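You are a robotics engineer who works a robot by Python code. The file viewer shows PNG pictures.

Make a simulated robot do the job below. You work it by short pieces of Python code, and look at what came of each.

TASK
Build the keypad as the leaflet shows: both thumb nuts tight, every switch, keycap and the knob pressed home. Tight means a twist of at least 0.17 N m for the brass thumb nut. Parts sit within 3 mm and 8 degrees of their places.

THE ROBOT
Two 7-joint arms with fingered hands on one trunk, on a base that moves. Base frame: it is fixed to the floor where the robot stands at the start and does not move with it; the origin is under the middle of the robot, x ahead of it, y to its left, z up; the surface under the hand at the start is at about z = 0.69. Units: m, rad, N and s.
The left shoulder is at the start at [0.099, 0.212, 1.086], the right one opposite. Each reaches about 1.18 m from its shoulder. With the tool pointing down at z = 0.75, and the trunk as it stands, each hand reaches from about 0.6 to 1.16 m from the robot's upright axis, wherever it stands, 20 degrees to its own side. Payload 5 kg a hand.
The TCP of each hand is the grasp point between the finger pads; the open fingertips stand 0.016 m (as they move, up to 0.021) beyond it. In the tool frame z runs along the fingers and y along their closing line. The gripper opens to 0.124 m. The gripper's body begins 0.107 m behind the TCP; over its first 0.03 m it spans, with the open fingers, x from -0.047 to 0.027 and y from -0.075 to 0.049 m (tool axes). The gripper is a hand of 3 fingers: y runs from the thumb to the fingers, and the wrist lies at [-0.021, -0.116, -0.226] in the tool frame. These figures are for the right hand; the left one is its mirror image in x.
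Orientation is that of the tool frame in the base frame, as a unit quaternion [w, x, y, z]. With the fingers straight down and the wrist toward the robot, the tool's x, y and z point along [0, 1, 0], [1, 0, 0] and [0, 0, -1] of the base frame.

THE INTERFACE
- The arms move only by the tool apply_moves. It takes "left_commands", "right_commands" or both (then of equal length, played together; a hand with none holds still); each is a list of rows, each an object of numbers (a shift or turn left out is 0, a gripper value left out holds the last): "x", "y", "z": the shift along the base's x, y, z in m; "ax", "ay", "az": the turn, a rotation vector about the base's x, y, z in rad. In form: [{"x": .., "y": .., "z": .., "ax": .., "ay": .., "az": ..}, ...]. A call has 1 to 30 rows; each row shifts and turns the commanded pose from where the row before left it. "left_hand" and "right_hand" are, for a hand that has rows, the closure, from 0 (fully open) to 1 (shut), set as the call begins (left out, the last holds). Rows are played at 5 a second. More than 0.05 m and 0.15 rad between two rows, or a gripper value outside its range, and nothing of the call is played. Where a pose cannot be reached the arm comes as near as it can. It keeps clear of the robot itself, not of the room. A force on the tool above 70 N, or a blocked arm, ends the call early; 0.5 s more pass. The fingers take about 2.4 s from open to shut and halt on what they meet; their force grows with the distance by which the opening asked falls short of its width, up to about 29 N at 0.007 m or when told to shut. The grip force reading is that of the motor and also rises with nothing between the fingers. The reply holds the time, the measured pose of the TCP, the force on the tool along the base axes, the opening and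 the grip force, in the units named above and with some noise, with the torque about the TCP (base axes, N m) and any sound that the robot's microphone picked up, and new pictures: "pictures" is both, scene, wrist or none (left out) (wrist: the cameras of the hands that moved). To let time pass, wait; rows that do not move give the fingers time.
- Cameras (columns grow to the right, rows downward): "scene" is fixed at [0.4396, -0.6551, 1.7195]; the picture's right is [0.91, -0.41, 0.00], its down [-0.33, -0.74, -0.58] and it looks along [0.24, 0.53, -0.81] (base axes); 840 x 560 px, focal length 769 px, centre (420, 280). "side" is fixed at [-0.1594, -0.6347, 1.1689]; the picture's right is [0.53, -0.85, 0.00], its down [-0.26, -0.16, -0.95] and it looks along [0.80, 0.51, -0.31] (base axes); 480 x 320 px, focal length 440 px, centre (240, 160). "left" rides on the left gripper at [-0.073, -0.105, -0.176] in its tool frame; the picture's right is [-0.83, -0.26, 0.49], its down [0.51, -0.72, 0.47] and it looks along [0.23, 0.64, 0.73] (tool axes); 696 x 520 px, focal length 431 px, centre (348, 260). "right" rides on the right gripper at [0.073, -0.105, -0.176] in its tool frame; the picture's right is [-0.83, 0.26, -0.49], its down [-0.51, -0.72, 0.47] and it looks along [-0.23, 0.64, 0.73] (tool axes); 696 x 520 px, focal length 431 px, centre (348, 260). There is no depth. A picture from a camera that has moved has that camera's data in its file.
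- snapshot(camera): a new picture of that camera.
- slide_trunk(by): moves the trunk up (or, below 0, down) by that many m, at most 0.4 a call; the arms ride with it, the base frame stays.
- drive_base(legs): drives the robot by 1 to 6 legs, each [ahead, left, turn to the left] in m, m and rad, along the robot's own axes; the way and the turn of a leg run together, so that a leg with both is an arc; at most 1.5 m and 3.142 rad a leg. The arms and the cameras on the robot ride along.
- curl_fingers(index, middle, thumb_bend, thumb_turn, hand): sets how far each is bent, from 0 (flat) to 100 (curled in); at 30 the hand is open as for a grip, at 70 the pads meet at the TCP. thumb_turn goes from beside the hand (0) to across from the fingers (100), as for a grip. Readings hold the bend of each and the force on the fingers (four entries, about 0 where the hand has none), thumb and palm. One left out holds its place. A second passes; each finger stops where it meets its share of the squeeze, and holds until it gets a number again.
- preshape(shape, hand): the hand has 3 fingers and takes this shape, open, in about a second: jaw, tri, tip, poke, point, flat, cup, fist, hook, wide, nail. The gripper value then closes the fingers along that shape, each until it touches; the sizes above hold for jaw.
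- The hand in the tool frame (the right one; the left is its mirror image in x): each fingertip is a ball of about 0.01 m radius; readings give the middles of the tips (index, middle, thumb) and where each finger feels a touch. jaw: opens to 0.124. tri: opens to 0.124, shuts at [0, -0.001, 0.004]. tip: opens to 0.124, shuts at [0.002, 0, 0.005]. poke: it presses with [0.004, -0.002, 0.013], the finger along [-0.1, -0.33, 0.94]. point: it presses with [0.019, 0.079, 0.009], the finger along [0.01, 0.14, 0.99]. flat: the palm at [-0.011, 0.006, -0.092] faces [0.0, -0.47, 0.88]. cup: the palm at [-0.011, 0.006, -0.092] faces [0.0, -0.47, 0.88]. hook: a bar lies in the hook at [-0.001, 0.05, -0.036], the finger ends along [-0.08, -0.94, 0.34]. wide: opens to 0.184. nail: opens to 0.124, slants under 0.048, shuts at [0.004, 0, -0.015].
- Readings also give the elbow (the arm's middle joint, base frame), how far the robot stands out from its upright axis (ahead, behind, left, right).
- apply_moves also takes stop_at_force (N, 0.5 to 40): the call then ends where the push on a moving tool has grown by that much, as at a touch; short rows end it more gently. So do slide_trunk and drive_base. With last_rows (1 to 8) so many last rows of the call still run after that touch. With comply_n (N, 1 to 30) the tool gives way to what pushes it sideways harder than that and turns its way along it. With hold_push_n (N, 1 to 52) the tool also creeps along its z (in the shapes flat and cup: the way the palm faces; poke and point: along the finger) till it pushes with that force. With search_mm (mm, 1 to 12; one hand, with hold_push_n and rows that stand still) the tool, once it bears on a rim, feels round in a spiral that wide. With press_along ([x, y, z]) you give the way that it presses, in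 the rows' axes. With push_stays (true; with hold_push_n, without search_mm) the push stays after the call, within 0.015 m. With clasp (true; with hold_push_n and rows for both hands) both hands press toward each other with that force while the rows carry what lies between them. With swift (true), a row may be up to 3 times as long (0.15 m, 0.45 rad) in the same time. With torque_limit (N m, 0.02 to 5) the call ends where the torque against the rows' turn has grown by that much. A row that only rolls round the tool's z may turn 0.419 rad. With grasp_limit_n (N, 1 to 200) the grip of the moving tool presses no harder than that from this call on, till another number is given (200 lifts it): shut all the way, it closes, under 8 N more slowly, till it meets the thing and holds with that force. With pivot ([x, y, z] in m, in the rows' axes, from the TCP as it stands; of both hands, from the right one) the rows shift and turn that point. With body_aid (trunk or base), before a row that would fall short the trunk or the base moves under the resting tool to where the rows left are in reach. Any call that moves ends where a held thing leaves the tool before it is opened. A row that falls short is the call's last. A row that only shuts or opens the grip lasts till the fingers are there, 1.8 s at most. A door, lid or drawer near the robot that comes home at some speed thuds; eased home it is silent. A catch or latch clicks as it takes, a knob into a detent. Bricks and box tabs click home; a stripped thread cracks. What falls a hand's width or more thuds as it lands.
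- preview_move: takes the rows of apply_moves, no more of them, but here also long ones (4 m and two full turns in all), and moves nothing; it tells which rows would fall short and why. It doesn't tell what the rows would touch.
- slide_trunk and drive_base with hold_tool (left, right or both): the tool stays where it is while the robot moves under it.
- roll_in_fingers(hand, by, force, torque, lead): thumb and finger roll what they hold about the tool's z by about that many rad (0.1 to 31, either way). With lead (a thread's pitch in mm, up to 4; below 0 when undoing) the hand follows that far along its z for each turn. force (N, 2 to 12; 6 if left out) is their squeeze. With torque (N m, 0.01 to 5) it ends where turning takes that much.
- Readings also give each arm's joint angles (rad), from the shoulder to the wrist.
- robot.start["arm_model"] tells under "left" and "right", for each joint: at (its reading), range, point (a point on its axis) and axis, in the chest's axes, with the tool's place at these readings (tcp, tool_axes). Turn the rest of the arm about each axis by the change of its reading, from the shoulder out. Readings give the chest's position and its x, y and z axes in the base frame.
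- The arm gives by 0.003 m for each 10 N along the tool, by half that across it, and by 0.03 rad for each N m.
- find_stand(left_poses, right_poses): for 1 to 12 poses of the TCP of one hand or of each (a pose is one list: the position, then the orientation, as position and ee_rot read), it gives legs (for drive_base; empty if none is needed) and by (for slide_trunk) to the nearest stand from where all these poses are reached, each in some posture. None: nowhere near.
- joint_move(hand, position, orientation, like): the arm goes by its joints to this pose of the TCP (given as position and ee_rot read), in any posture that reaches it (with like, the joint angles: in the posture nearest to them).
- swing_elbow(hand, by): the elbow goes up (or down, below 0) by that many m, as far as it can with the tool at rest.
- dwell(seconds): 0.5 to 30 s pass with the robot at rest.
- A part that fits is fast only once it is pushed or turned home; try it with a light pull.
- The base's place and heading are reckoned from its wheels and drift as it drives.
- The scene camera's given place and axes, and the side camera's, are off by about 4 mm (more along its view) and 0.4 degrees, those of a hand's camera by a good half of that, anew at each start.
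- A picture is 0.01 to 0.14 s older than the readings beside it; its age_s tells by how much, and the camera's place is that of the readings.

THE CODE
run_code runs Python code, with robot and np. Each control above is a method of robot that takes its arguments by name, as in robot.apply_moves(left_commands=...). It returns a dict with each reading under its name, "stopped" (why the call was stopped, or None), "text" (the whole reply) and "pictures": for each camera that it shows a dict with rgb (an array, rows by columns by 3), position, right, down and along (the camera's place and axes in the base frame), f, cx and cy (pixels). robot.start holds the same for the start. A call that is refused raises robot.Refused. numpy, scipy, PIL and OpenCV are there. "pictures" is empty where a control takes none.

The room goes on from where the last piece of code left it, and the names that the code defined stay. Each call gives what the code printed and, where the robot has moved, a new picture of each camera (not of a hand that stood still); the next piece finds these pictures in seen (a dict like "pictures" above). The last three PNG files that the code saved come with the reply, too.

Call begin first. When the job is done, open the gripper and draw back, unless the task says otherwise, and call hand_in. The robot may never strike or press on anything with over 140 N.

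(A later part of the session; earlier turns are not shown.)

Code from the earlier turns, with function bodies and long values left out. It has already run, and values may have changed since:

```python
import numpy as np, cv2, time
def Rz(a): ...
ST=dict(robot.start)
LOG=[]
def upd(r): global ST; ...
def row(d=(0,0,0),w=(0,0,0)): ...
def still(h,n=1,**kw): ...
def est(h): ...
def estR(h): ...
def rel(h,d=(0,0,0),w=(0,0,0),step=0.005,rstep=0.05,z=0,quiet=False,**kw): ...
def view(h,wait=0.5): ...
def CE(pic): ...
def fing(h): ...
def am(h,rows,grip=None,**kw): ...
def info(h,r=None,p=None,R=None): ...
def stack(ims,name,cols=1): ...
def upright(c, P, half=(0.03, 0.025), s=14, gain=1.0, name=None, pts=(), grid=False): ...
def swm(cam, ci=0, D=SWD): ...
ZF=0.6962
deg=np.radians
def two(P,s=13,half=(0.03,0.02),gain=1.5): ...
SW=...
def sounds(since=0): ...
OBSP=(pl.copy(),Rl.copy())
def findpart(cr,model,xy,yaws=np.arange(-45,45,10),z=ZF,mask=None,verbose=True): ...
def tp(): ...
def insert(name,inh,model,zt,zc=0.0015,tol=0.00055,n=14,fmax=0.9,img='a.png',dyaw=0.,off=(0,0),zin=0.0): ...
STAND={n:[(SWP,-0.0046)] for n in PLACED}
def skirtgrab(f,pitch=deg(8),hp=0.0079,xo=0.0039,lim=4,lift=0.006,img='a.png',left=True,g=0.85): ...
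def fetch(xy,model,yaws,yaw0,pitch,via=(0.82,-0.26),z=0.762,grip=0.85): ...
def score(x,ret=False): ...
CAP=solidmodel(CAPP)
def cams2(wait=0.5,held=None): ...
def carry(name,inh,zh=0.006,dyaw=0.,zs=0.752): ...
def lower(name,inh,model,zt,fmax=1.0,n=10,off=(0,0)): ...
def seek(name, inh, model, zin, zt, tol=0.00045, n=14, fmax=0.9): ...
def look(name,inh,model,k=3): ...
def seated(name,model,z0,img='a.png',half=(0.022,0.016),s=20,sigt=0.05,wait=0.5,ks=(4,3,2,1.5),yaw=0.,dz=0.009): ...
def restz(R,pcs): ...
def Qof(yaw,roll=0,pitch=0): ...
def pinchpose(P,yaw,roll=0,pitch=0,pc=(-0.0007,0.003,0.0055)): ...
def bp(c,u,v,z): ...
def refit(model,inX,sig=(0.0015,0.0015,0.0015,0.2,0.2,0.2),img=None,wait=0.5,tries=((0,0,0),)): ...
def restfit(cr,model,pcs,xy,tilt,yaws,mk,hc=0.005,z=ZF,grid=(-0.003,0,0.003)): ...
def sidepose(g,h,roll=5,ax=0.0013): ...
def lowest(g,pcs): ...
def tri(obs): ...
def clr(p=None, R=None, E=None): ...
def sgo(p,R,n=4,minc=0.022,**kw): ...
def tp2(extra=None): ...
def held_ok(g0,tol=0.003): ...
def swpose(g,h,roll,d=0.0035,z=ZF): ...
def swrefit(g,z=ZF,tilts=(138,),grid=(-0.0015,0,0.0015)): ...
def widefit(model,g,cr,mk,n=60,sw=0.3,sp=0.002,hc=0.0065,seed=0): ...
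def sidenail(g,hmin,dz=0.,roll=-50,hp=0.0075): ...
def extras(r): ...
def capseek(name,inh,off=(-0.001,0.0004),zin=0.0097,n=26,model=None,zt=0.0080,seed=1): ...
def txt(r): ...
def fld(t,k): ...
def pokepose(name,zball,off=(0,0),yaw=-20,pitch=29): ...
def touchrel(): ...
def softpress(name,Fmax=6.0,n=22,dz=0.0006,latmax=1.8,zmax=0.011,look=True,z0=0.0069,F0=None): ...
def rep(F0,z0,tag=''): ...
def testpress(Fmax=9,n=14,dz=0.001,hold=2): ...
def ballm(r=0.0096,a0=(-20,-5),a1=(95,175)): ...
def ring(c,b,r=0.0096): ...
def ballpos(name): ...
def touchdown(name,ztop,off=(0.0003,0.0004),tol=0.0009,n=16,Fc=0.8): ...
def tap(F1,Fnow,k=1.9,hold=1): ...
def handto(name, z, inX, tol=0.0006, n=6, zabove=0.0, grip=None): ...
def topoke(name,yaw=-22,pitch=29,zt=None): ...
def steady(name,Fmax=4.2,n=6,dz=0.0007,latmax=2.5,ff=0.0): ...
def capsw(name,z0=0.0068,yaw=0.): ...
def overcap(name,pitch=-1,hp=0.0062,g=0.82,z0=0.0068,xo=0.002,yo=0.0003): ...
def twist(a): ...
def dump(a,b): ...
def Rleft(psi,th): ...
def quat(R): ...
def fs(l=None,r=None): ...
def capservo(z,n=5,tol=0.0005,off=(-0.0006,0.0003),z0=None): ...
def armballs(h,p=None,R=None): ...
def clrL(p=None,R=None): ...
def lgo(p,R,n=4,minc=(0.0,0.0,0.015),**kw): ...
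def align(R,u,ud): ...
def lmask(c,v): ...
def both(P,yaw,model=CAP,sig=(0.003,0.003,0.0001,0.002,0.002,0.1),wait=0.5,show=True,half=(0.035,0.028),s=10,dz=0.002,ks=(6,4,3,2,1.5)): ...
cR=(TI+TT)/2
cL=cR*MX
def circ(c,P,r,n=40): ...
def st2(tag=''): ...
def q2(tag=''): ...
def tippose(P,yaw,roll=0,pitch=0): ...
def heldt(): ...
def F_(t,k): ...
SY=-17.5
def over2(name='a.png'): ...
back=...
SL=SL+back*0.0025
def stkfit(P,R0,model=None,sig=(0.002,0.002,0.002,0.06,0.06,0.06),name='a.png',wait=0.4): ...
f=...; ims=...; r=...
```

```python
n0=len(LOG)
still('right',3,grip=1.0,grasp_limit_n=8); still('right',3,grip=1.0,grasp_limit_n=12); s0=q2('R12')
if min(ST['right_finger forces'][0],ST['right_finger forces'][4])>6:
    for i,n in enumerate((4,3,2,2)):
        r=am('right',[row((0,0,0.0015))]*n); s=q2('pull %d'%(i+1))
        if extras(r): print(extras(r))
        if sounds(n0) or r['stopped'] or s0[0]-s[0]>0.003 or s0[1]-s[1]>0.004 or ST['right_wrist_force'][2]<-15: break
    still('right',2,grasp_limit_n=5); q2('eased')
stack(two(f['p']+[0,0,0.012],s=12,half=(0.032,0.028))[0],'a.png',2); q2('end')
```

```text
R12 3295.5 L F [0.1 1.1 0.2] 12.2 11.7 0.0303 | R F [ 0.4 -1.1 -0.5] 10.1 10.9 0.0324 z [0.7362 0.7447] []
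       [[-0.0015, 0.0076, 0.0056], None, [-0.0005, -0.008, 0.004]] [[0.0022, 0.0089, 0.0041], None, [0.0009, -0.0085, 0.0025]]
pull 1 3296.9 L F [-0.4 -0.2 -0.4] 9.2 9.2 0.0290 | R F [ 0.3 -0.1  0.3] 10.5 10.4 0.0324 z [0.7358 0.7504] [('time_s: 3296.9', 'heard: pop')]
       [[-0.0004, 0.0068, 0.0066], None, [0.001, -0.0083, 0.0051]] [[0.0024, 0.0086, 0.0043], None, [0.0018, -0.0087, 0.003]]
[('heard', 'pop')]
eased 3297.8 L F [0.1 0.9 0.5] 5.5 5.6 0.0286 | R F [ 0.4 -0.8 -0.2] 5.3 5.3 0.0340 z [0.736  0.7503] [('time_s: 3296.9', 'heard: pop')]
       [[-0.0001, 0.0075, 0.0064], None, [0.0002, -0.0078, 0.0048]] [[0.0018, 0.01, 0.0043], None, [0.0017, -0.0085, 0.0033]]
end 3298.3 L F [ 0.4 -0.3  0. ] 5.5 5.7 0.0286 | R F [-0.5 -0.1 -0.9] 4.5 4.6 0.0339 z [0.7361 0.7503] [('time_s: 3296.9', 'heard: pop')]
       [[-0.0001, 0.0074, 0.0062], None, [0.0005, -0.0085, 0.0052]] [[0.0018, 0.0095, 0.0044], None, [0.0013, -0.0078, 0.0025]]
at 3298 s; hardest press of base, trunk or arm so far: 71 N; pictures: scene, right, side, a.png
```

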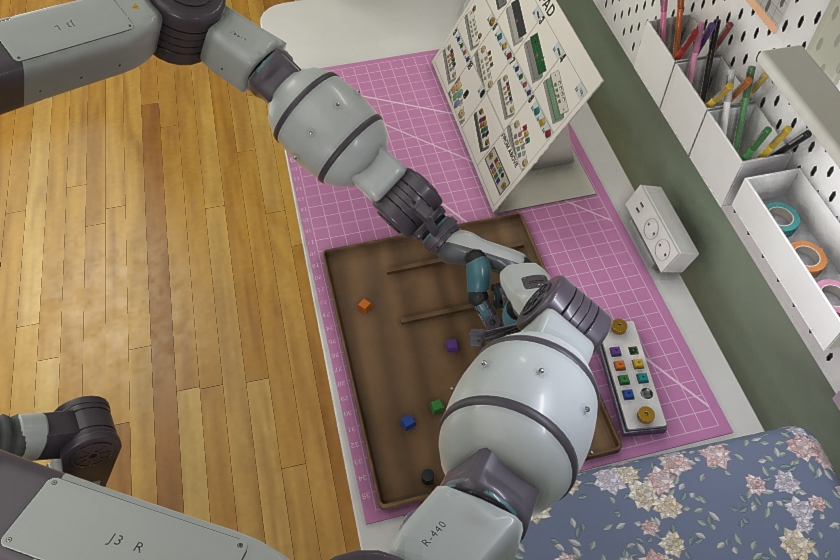

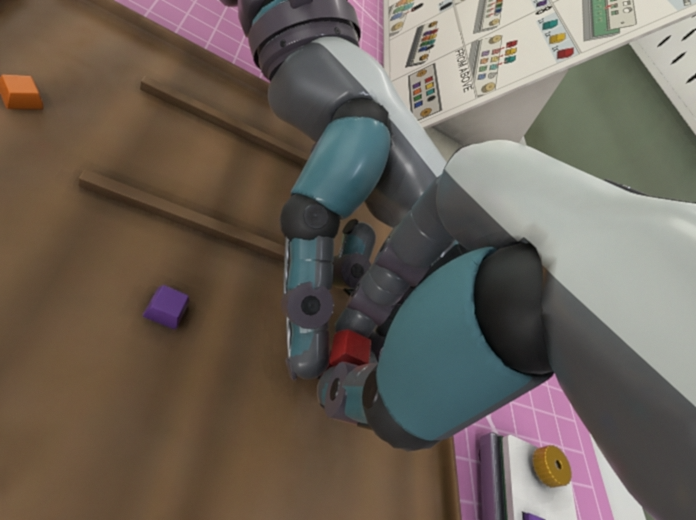

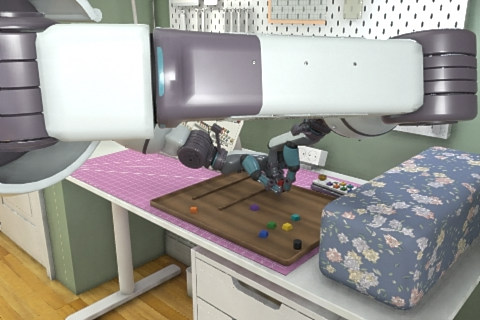

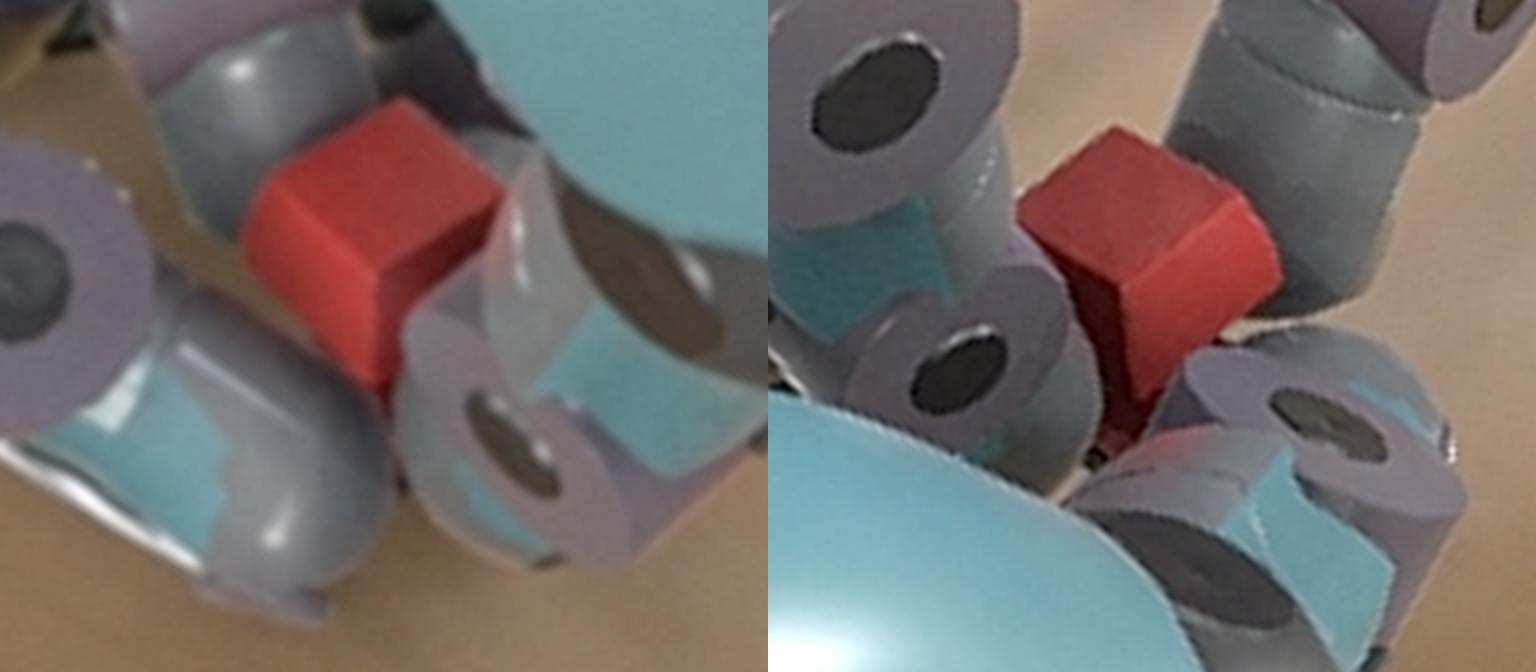

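```python
n0=len(LOG)
still('left',1,grasp_limit_n=3.5)
rel('right',(0,0,0.012),step=0.004,quiet=True,grasp_limit_n=4); q2('cap up')
zL=(est('left')+estR('left')@cL)[2]-ZF; print('left tips over floor',zL)
r=rel('left',(0,0,-(zL-0.016)),step=0.004,stop_at_force=1.5,quiet=True); q2('left down'); print(r['stopped'])
ims=two(est('left')+estR('left')@cL-[0,0,0.003],s=12,half=(0.032,0.028))[0]
for i in range(8):
    if r['stopped']: break
    r=am('left',[row((0,0,-0.001)),row(),row(),row()]); F=ST['left_mean force']; print(np.round((est('left')+estR('left')@cL)[2]-ZF,4),F,ST['left_finger forces'])
    if F[2]>0.7: break
ims+=two(est('left')+estR('left')@cL-[0,0,0.003],s=12,half=(0.032,0.028))[0]; stack(ims,'a.png',2); q2()
```

```text
cap up 3300.1 L F [-0.3 -1.  -0.1] 3.9 3.8 0.0288 | R F [ 0.5 -0.3 -0.4] 3.9 3.9 0.0352 z [0.7361 0.7624] []
       [[0.0002, 0.0076, 0.0062], None, [0.0011, -0.0083, 0.0047]] [[0.0024, 0.009, 0.0053], None, [0.0015, -0.0091, 0.0029]]
left tips over floor 0.038360825293083156
left down 3301.6 L F [ 0.6 -0.1  0.9] 3.8 3.8 0.0288 | R F [-0.3  1.6 -0.3] 3.9 4.0 0.0352 z [0.7135 0.762 ] []
       [[0.0003, 0.007, 0.0059], None, [0.0011, -0.0079, 0.0049]] [[0.0024, 0.0094, 0.0044], None, [0.0016, -0.0086, 0.004]]
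None
0.0153 [-0.07, -0.32, 0.02] [3.7, 0.0, 0.1, 0.0, 3.8, 0.0]
0.0145 [-0.12, -0.15, 0.01] [3.8, 0.0, 0.0, 0.0, 3.8, 0.0]
0.0135 [-0.03, -0.18, 0.0] [3.8, 0.1, 0.0, 0.0, 3.9, 0.0]
0.0125 [-0.08, 0.14, 0.31] [3.9, 0.0, 0.1, 0.0, 3.8, 0.0]
0.0117 [0.39, 0.24, 2.99] [4.5, 0.0, 0.0, 0.0, 5.8, 0.0]
 3307.1 L F [0.3 0.3 3.1] 5.8 5.9 0.0288 | R F [-0.3 -0.3 -0.4] 3.9 3.9 0.0352 z [0.7091 0.7622] []
       [[0.0009, 0.0088, 0.0091], None, [0.0019, -0.0112, 0.008]] [[0.0021, 0.0094, 0.004], None, [0.0008, -0.009, 0.003]]
at 3307 s; hardest press of base, trunk or arm so far: 71 N; pictures: scene, right, left, side, a.png
```

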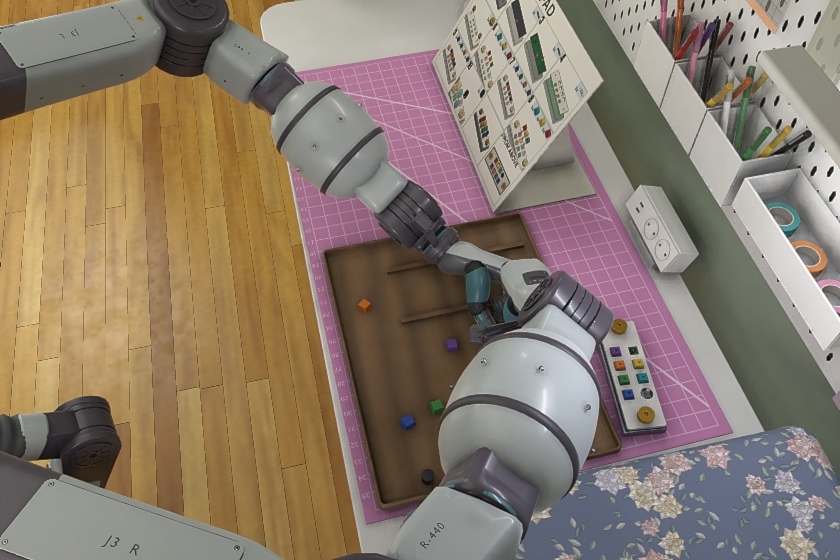

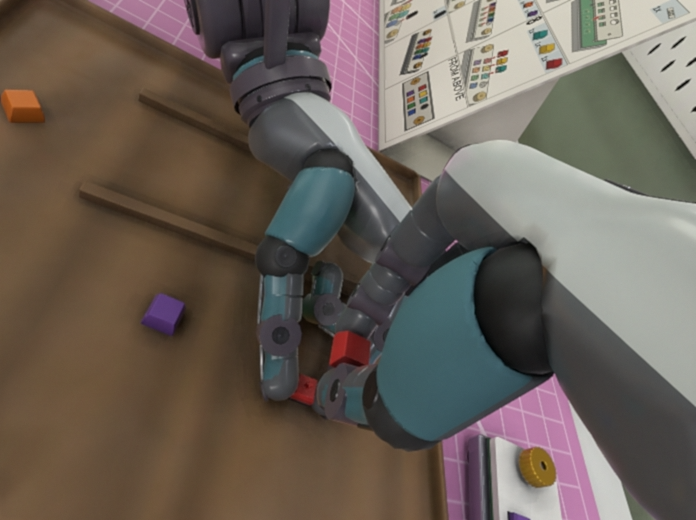

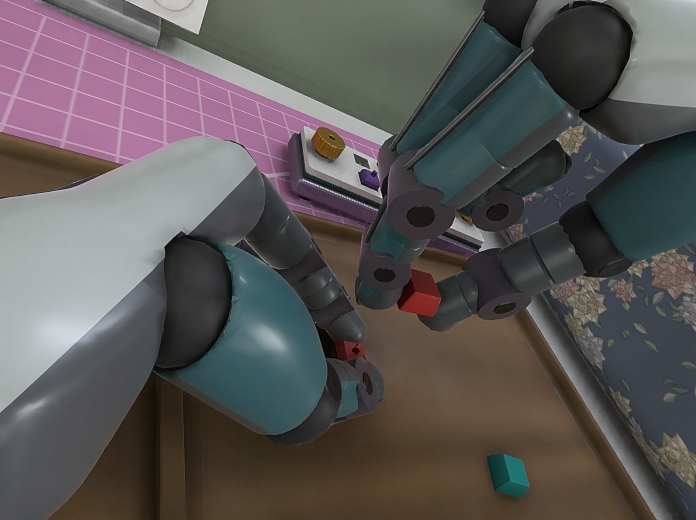

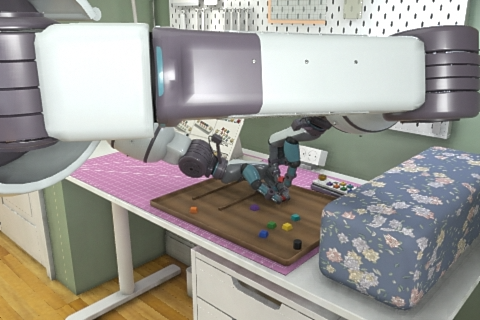

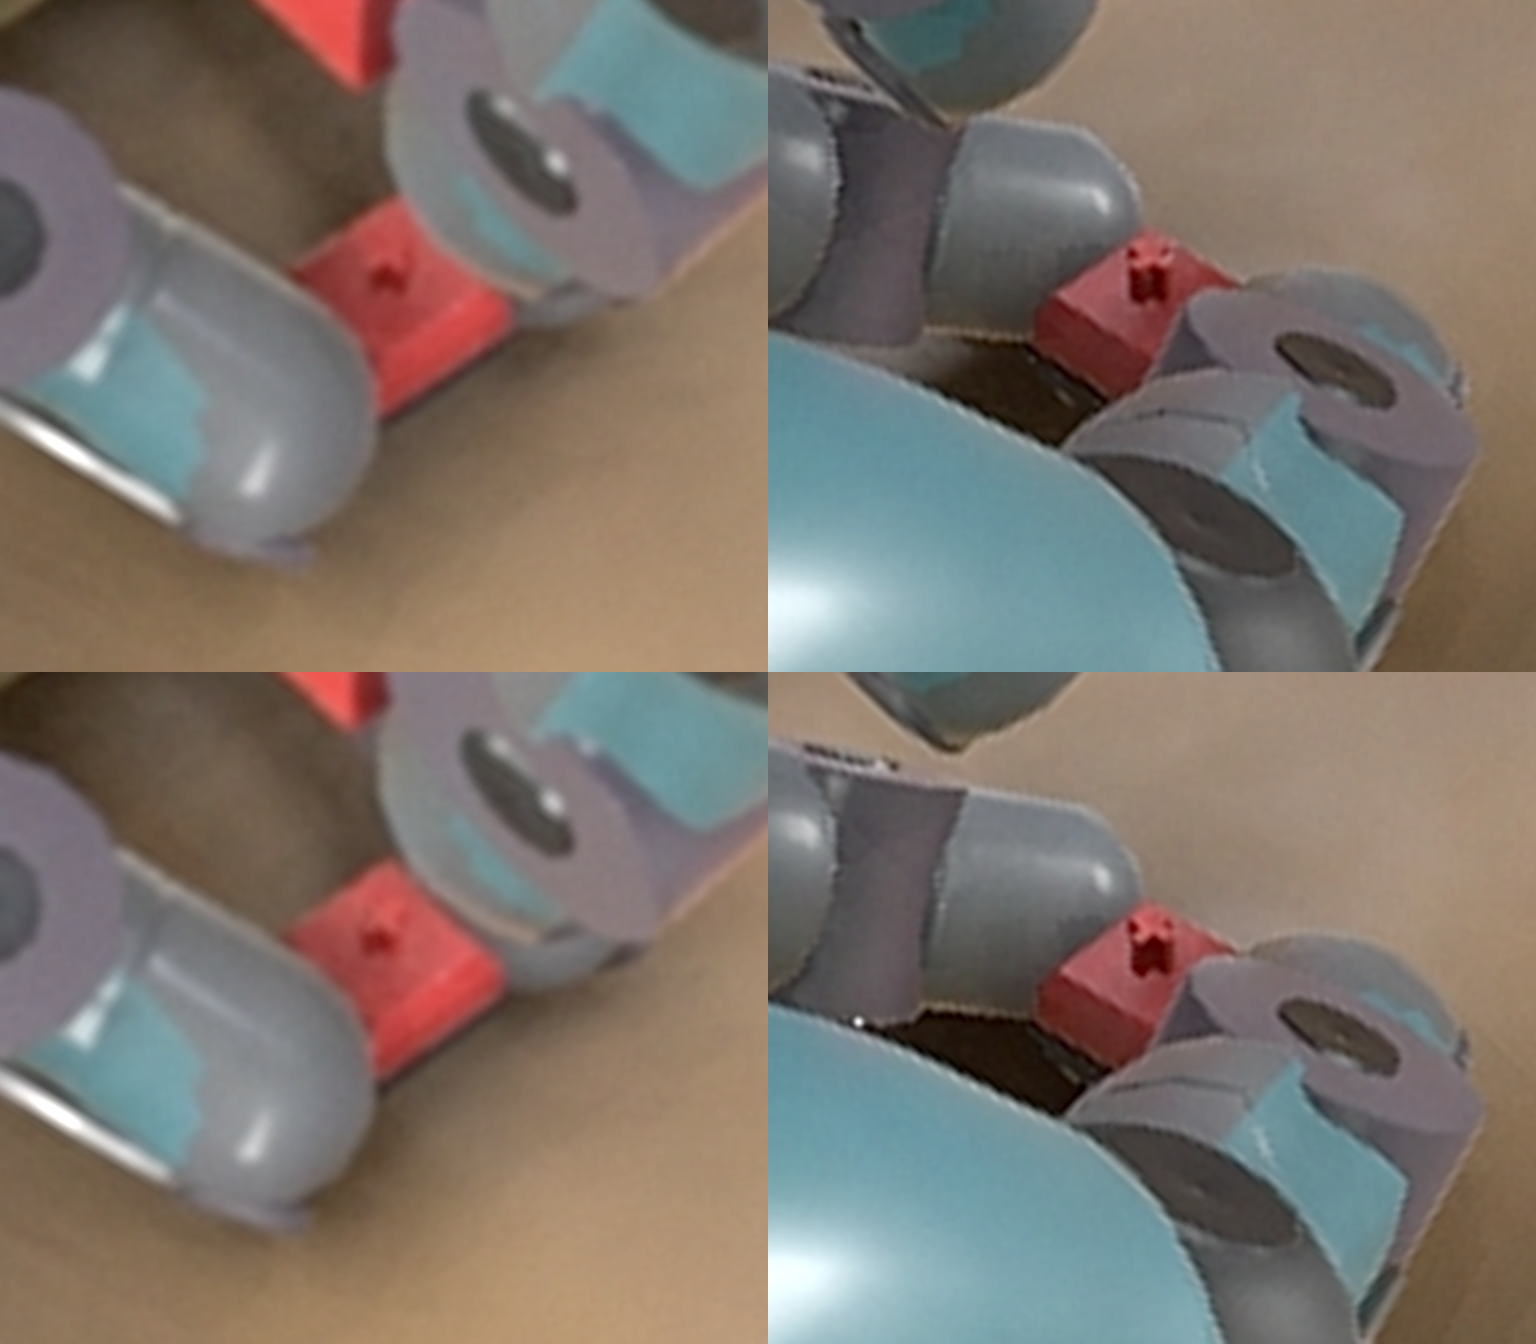

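```python
n0=len(LOG)
am('left',[row((0,0,0.0008)),row()]); still('left',5,grip=0.76); fing('left')
r=rel('left',back*0.03+[0,0,0.004],step=0.006,stop_at_force=2,quiet=True)
r=lgo(est('left')+back*0.07+[0,0,0.05],estR('left'),2,minc=(-0.01,-0.01,0.02),stop_at_force=3)
heldt()
p,R=tippose([0.805,-0.215,0.745],-15); r=sgo(p,R,4); ok=heldt()
if r and ok:
    p,R=tippose([0.805,-0.215,ZF+0.018],-15); r=sgo(p,R,2,step=0.005,stop_at_force=1.5)
    for i in range(8):
        r=am('right',[row((0,0,-0.001)),row(),row(),row()]); F=ST['right_mean force']; print(np.round((est('right')+estR('right')@cR)[2]-ZF,4),F,ST['right_finger forces'])
        if F[2]>0.6: break
    am('right',[row((0,0,0.0005)),row()])
    stack(two(est('right')+estR('right')@cR,s=12,half=(0.032,0.028))[0],'a.png',2)
print(sounds(n0))
```

```text
tips [[-0.0007, 0.0259, 0.0058], [0.0132, -0.0039, -0.0568], [-0.0004, -0.027, 0.0044]] forces [4.6, 0.0, 0.0, 0.0, 0.0, 0.0] gap 0.0267 gf 0.0
  stage 1 gap to table 0.026 leaflet 0.032 right arm 0.122 elbow [0.5249, 0.4252, 1.0566]  []
  stage 2 gap to table 0.052 leaflet 0.003 right arm 0.146 elbow [0.5133, 0.4426, 1.0983]  []
    3.6 3.5 sep 0.0346 True
  stage 1 gap to cover 0.101 table 0.208 bin 0.250 elbow [0.4315, -0.5521, 1.1398] 
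  stage 2 gap to cover 0.104 table 0.205 bin 0.291 elbow [0.424, -0.5553, 1.1482] 
  stage 3 gap to cover 0.101 table 0.202 bin 0.318 elbow [0.4277, -0.5575, 1.1311] 
  stage 4 gap to cover 0.104 table 0.198 bin 0.328 elbow [0.4438, -0.5378, 1.1183] 
    3.8 3.8 sep 0.0331 True
  stage 1 gap to cover 0.092 table 0.183 bin 0.329 elbow [0.4446, -0.5382, 1.1108] 
  stage 2 gap to cover 0.081 table 0.168 bin 0.331 elbow [0.4492, -0.5333, 1.102] 
0.0175 [-0.18, 0.01, 0.29] [3.6, 0.1, 0.0, 0.0, 3.8, 0.0]
0.0162 [-0.3, -0.07, -0.24] [3.8, 0.0, 0.0, 0.1, 3.8, 0.0]
0.015 [-0.08, 0.05, 0.09] [3.3, 0.1, 0.0, 0.1, 3.3, 0.0]
0.0138 [-0.02, -0.06, 0.76] [3.4, 0.0, 0.0, 0.0, 3.6, 0.0]
[]
at 3330 s; hardest press of base, trunk or arm so far: 71 N; pictures: scene, right, left, side, a.png
```

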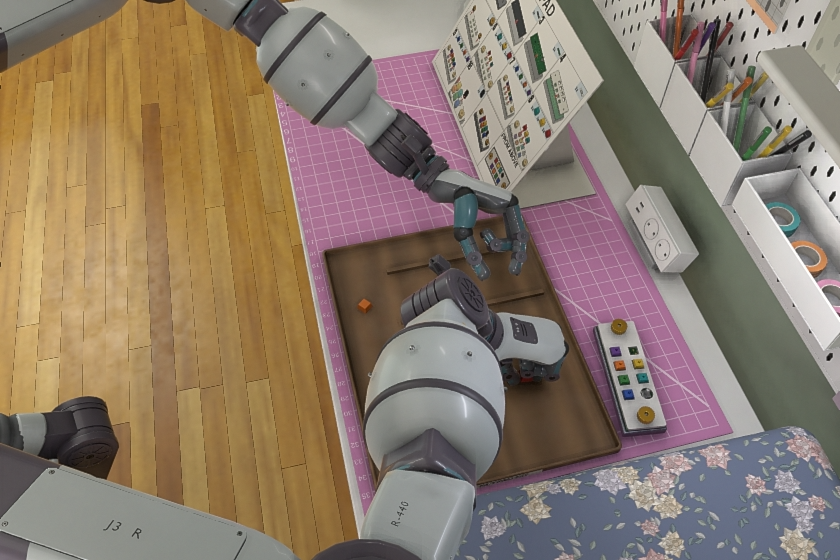

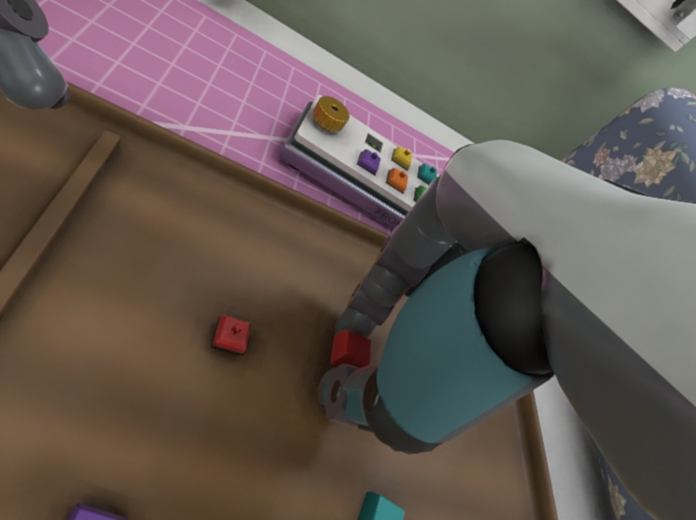

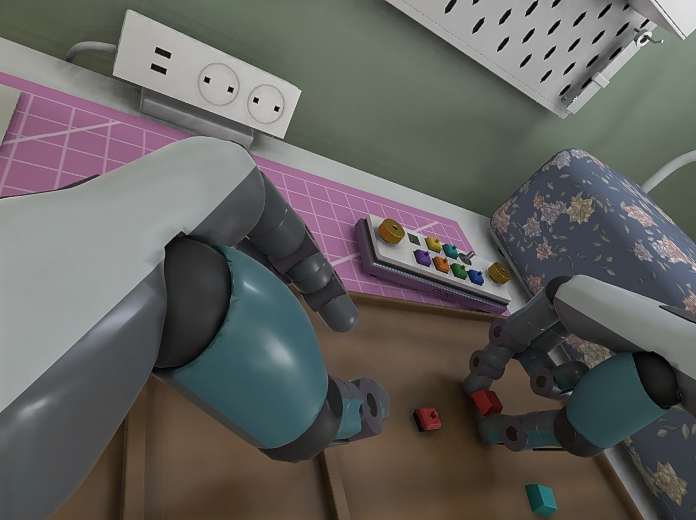

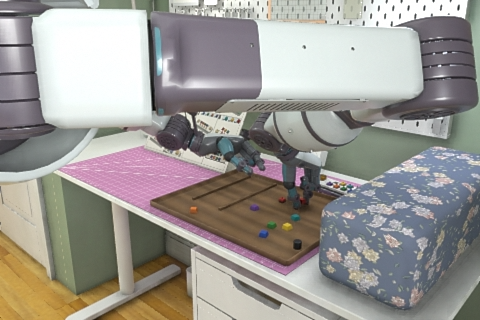

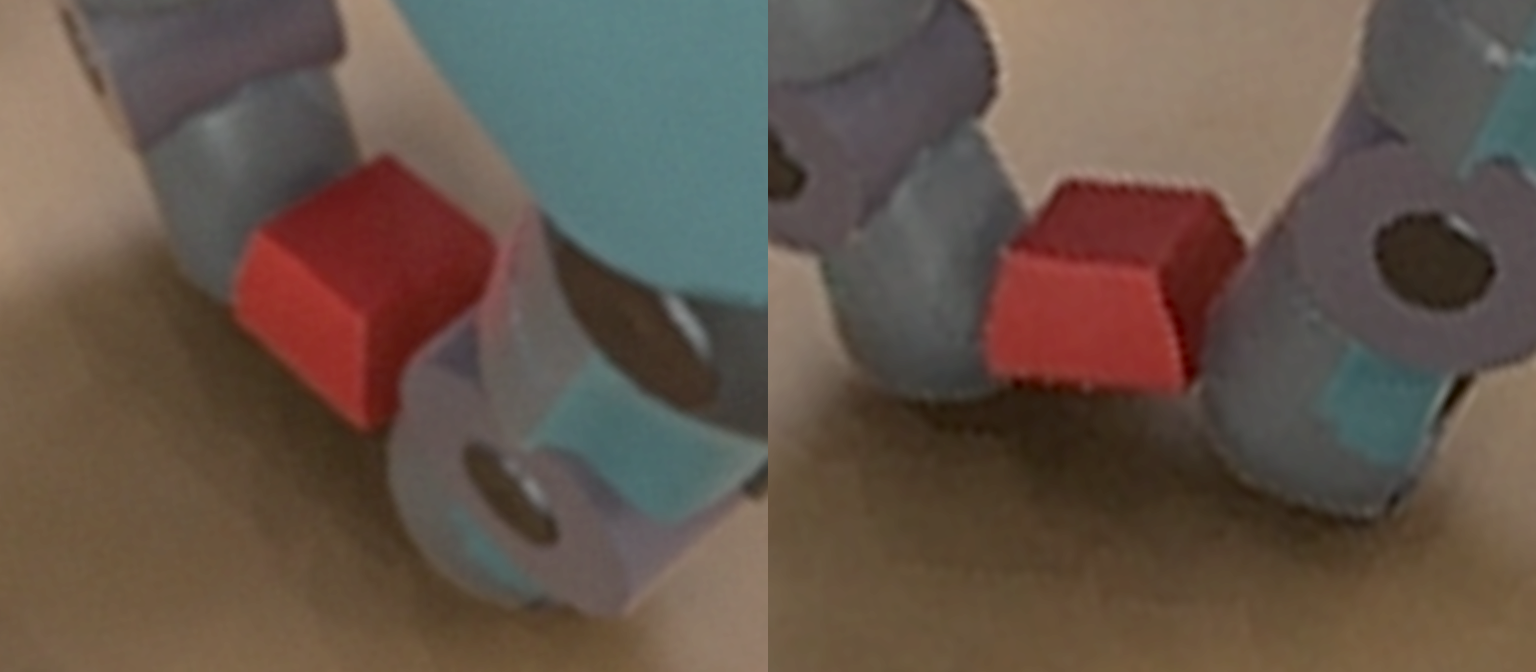

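```python
n0=len(LOG)
still('right',5,grip=0.76); fing('right'); rel('right',(0,0,0.045),step=0.006,quiet=True)
r=lgo(est('left')+[0,0.01,0.045],estR('left'),1,minc=(0,-0.015,0.02),stop_at_force=4)
upd(robot.preshape(shape='fist',hand='left')); still('left',5,grip=1.0,grasp_limit_n=5)
if r: r=lgo([0.955,-0.11,0.845],OBSP[1],5,minc=(0,-0.015,0.03))
if r: r=lgo(OBSP[0],OBSP[1],2,minc=(0,-0.06,0.03),stop_at_force=4)
info('left'); print(ST['left_bend'],ST['left_joint angles'],sounds(n0))
vr=view('right'); stack([upright(CE(vr),np.array([0.808,-0.19,ZF+0.005]),(0.07,0.05),8,1.5)['im']],'a.png',1)
```

```text
tips [[0.0011, 0.0257, 0.0057], [-0.0124, -0.0054, -0.0576], [-0.0009, -0.0264, 0.0035]] forces [0.1, 0.0, 0.0, 0.0, 0.1, 0.1] gap 0.0289 gf 0.1
  stage 1 gap to table 0.097 leaflet -0.001 right arm 0.159 elbow [0.5081, 0.4468, 1.1355]  []
  stage 1 gap to table 0.116 leaflet -0.006 right arm 0.147 elbow [0.5185, 0.4395, 1.1218]  []
  stage 2 gap to table 0.134 leaflet 0.008 right arm 0.130 elbow [0.5199, 0.4334, 1.103]  []
  stage 3 gap to table 0.148 leaflet 0.011 right arm 0.114 elbow [0.527, 0.4219, 1.0811]  []
  stage 4 gap to table 0.159 leaflet 0.012 right arm 0.107 elbow [0.5322, 0.4136, 1.0662]  []
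  stage 5 gap to table 0.166 leaflet 0.018 right arm 0.109 elbow [0.5418, 0.3972, 1.0562]  []
  stage 1 gap to table 0.141 leaflet -0.016 right arm 0.117 elbow [0.5541, 0.3569, 1.0354]  []
  stage 2 gap to table 0.115 leaflet -0.045 right arm 0.132 elbow [0.5611, 0.3133, 1.022]  []
L t=3349.1 p=[ 1.008  -0.143   0.7948] est=[ 1.0083 -0.143   0.7948] F=[-0.2, -0.2, -0.4] T=[0.0, 0.0, 0.01] gap=0.0004 gf=0.1 elz=1.02
[100.0, 100.0, 85.0, 83.0] [2.063, 0.286, -1.829, 0.976, 0.38, 0.361, 1.162] []
at 3350 s; hardest press of base, trunk or arm so far: 71 N; pictures: scene, right, left, side, a.png
```

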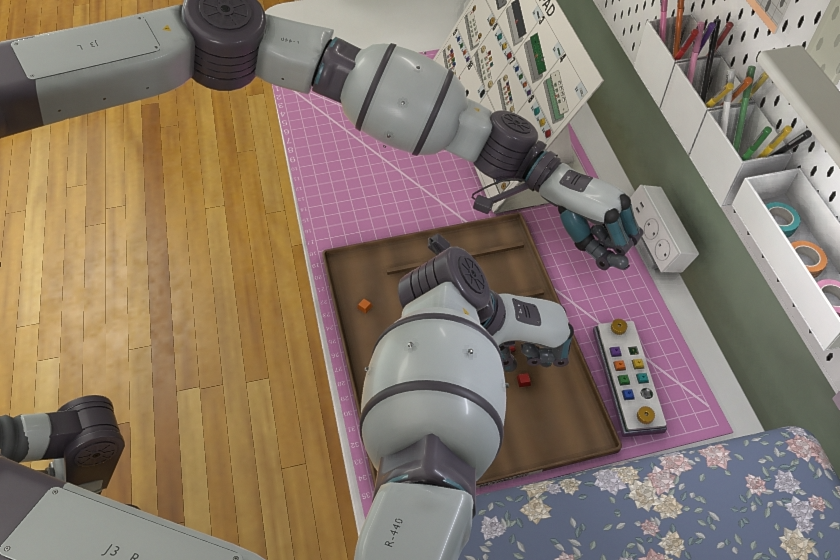

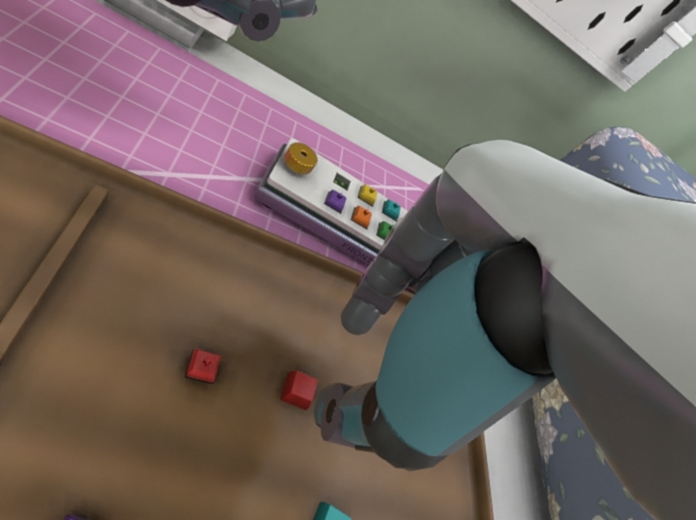

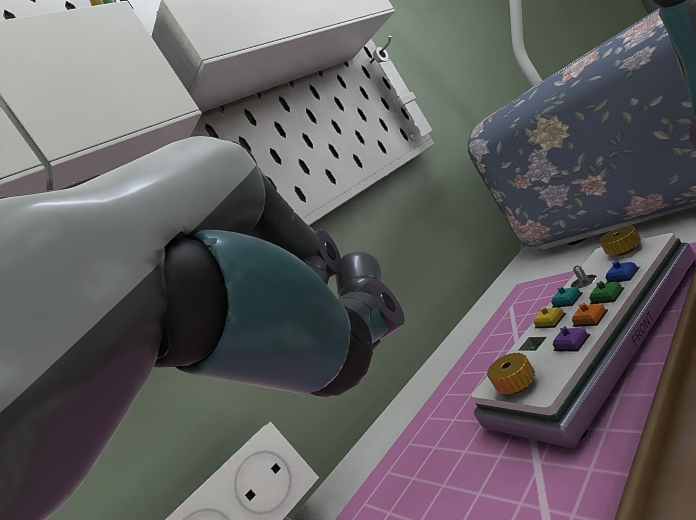

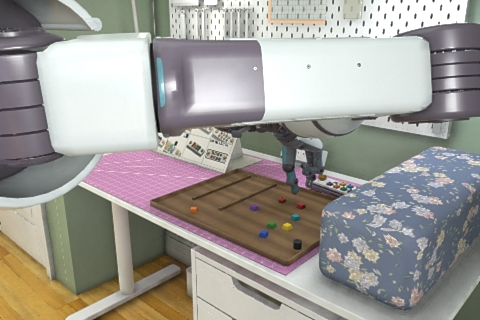

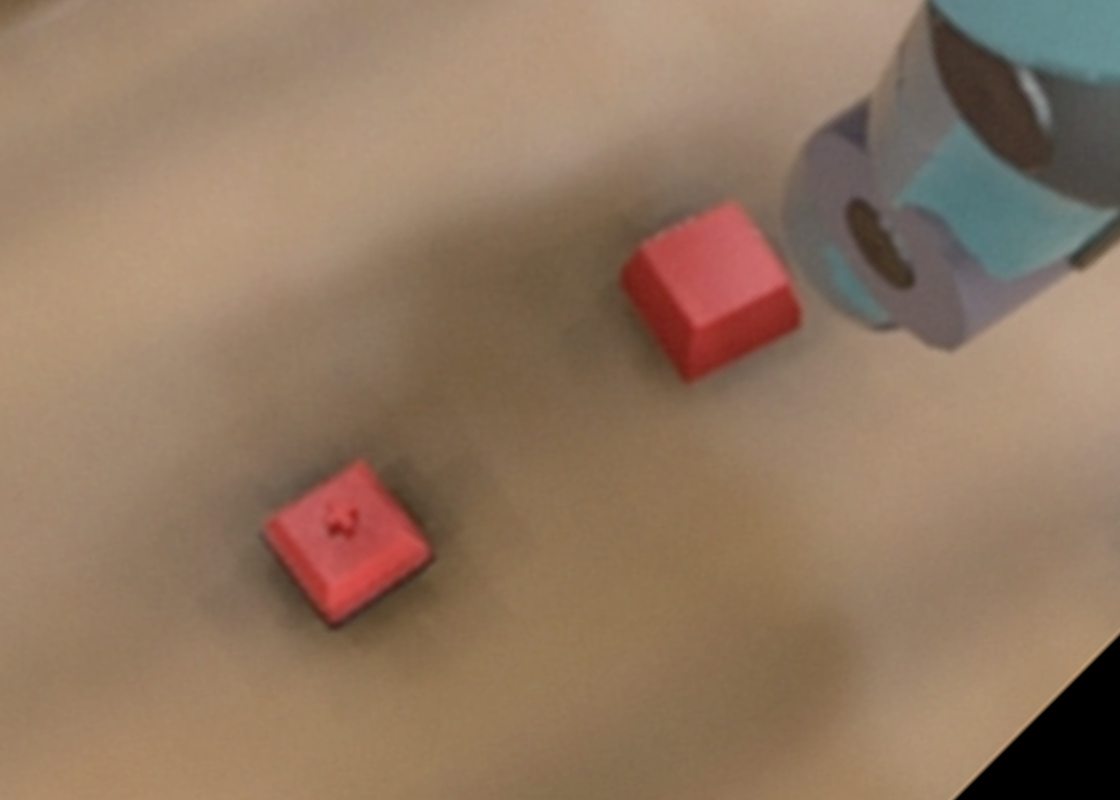

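```python
n0=len(LOG); cr=CE(vr)
fC=findpart(cr,CAP,bp(cr,299,389,ZF+0.006)[:2],[-30,-15,0],mask=None)
xy=bp(cr,204,366,ZF+0.008)[:2]; print(xy, STAND.keys())
f=fetch(xy,swm,[-30,-20,-10],deg(-22),deg(-4))
inh=skirtgrab(f,pitch=deg(-4),hp=0.008,xo=0.0045,left=False); print(sounds(n0))
```

```text
part [ 0.806  -0.2155  0.6962] yaw -16.4 inl 98 98
[ 0.8111 -0.158 ] dict_keys(['yellow', 'teal', 'purple', 'orange', 'green', 'blue'])
R t=3355.6 p=[ 0.8127 -0.1641  0.7642] est=[ 0.8121 -0.1631  0.7633] F=[0.8, 0.2, 0.0] T=[0.0, -0.05, -0.02] gap=0.0188 gf=0.0 elz=1.10
  part [ 0.8119 -0.1573  0.6962] yaw -9.8 inl 64 90
  part [ 0.8138 -0.1593  0.6962] yaw -8.2 inl 53 63
  part [ 0.8142 -0.1593  0.6962] yaw -7.6 inl 52 61
R t=3361.6 p=[ 0.8124 -0.162   0.6968] est=[ 0.8131 -0.1633  0.6983] F=[-0.4, 0.1, 0.9] T=[0.01, 0.01, 0.0] gap=0.0188 gf=0.0 elz=1.06
R t=3365.5 p=[ 0.8127 -0.1622  0.6973] est=[ 0.813  -0.1631  0.6981] F=[0.8, -0.4, 0.0] T=[-0.04, -0.03, 0.01] gap=0.0079 gf=3.9 elz=1.06 |left_mean force: [-0.15, -0.08, -0.12] |right_mean force: [0.02, 0.05, 0.22] |right_touch: [[-0.0002, 0.0061, -0.006], None, [-0.0011, -0.0081, -0.0072]] |hardest press of base, trunk or arm so far: 71 N |stops so far: 1
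  tips [[0.0048, 0.014, -0.0149], [-0.0134, -0.0042, -0.0667], [0.0032, -0.0157, -0.0162]] forces [3.3, 0.0, 0.0, 0.0, 3.4, 0.1] gap 0.0079 gf 3.9
  tips [[0.0048, 0.014, -0.0149], [-0.0134, -0.0042, -0.0667], [0.0032, -0.0157, -0.0162]] forces [3.2, 0.0, 0.0, 0.0, 3.3, 0.0] gap 0.0079 gf 3.6
  in hand [ 0.3  3.5 -1.8] yaw 7.0 tilt [ 0.1 -1.4] inl 44 51
[]
at 3367 s; hardest press of base, trunk or arm so far: 71 N; pictures: scene, right, side, a.png
```

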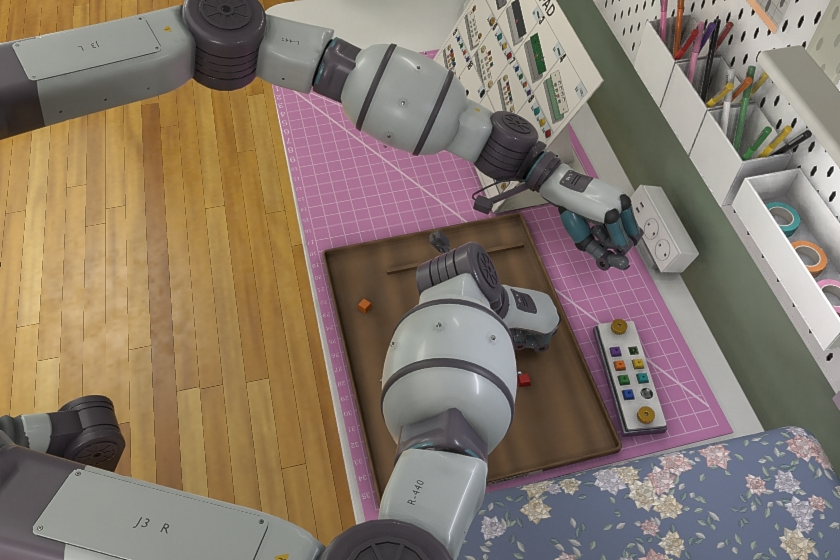

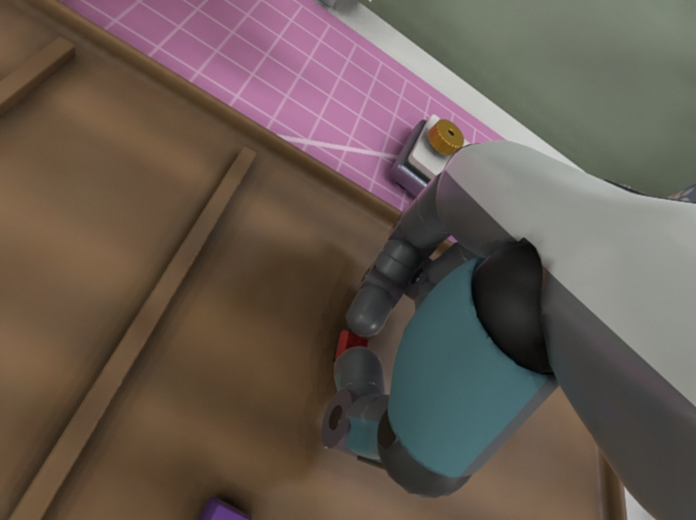

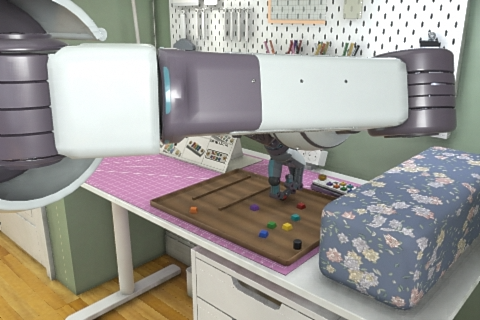

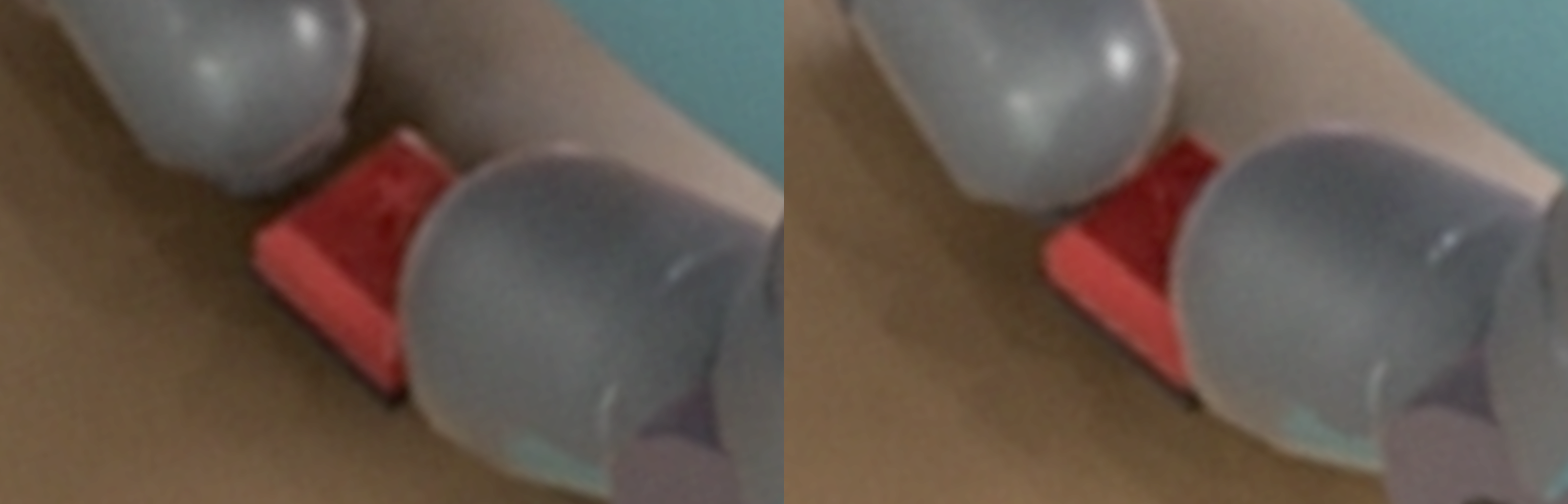

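```python
n0=len(LOG); g0=ST['right_finger_gap']
rel('right',(0,0,0.03),step=0.005,quiet=True)
if held_ok(g0):
    carry('red',inh,zh=0.008); print(clr())
    if held_ok(g0): f=insert('red',inh,SW,-0.0012)
print(sounds(n0))
```

```text
gap 0.0078 3.3 3.3 held
R t=3375.6 p=[ 0.9732 -0.2522  0.7286] est=[ 0.9742 -0.2516  0.7281] F=[0.1, 0.6, -0.1] T=[0.03, -0.01, 0.02] gap=0.0081 gf=4.1 elz=1.07 eR=[-0.001, -0.001, -0.0] |right_touch: [[-0.0014, 0.0072, -0.0054], None, [-0.0016, -0.0065, -0.0061]] |hardest press of base, trunk or arm so far: 71 N |stops so far: 1
(np.float64(0.101), np.float64(0.192), np.float64(0.129), array([ 0.875, -0.228,  0.962]))
   gap 0.0081 4.0 4.1 held
  seen [ 0.62 -1.55  8.85] [-1.5  1.2 -1.4] inl 106 127 F [-0.1 -0.1  0.5]
  seen [-0.77  1.22  7.53] [-0.9  1.8 -1.6] inl 103 128 F [-0.4  0.2 -0.2]
  seen [0.03 0.16 6.59] [-1.4  2.5 -1.5] inl 105 128 F [ 0.1 -0.1  0.1]
Traceback (most recent call last):
  File "code105", line 6, in CP
    f=fit([c],model or platem,PLT,Rz(PLY),sig=(0.0015,0.0015,0.0006,0.002,0.002,0.008),masks=[mask],ks=ks,verbose=verbose)
  File "code210", line 7, in KP2
    M=np.vstack(KP(cam)); keep=np.ones(len(M),bool)
                ~~^^^^^
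  File "code178", line 12, in m
    if nme=='knob': out.append(circ((x,y,0),0.009,20)); continue
                               ~~~~^^^^^^^^^^^^^^^^^^
  File "code317", line 4, in circ
    d=P-c['position']; d/=np.linalg.norm(d); a=np.cross(d,[0,0,1.]); a/=np.linalg.norm(a); b=np.cross(d,a); t=np.linspace(0,2*np.pi,n)[:,None]
        ~^^^^^^^^^^^^
TypeError: tuple indices must be integers or slices, not str
at 3379 s; hardest press of base, trunk or arm so far: 71 N; pictures: scene, right, side
```

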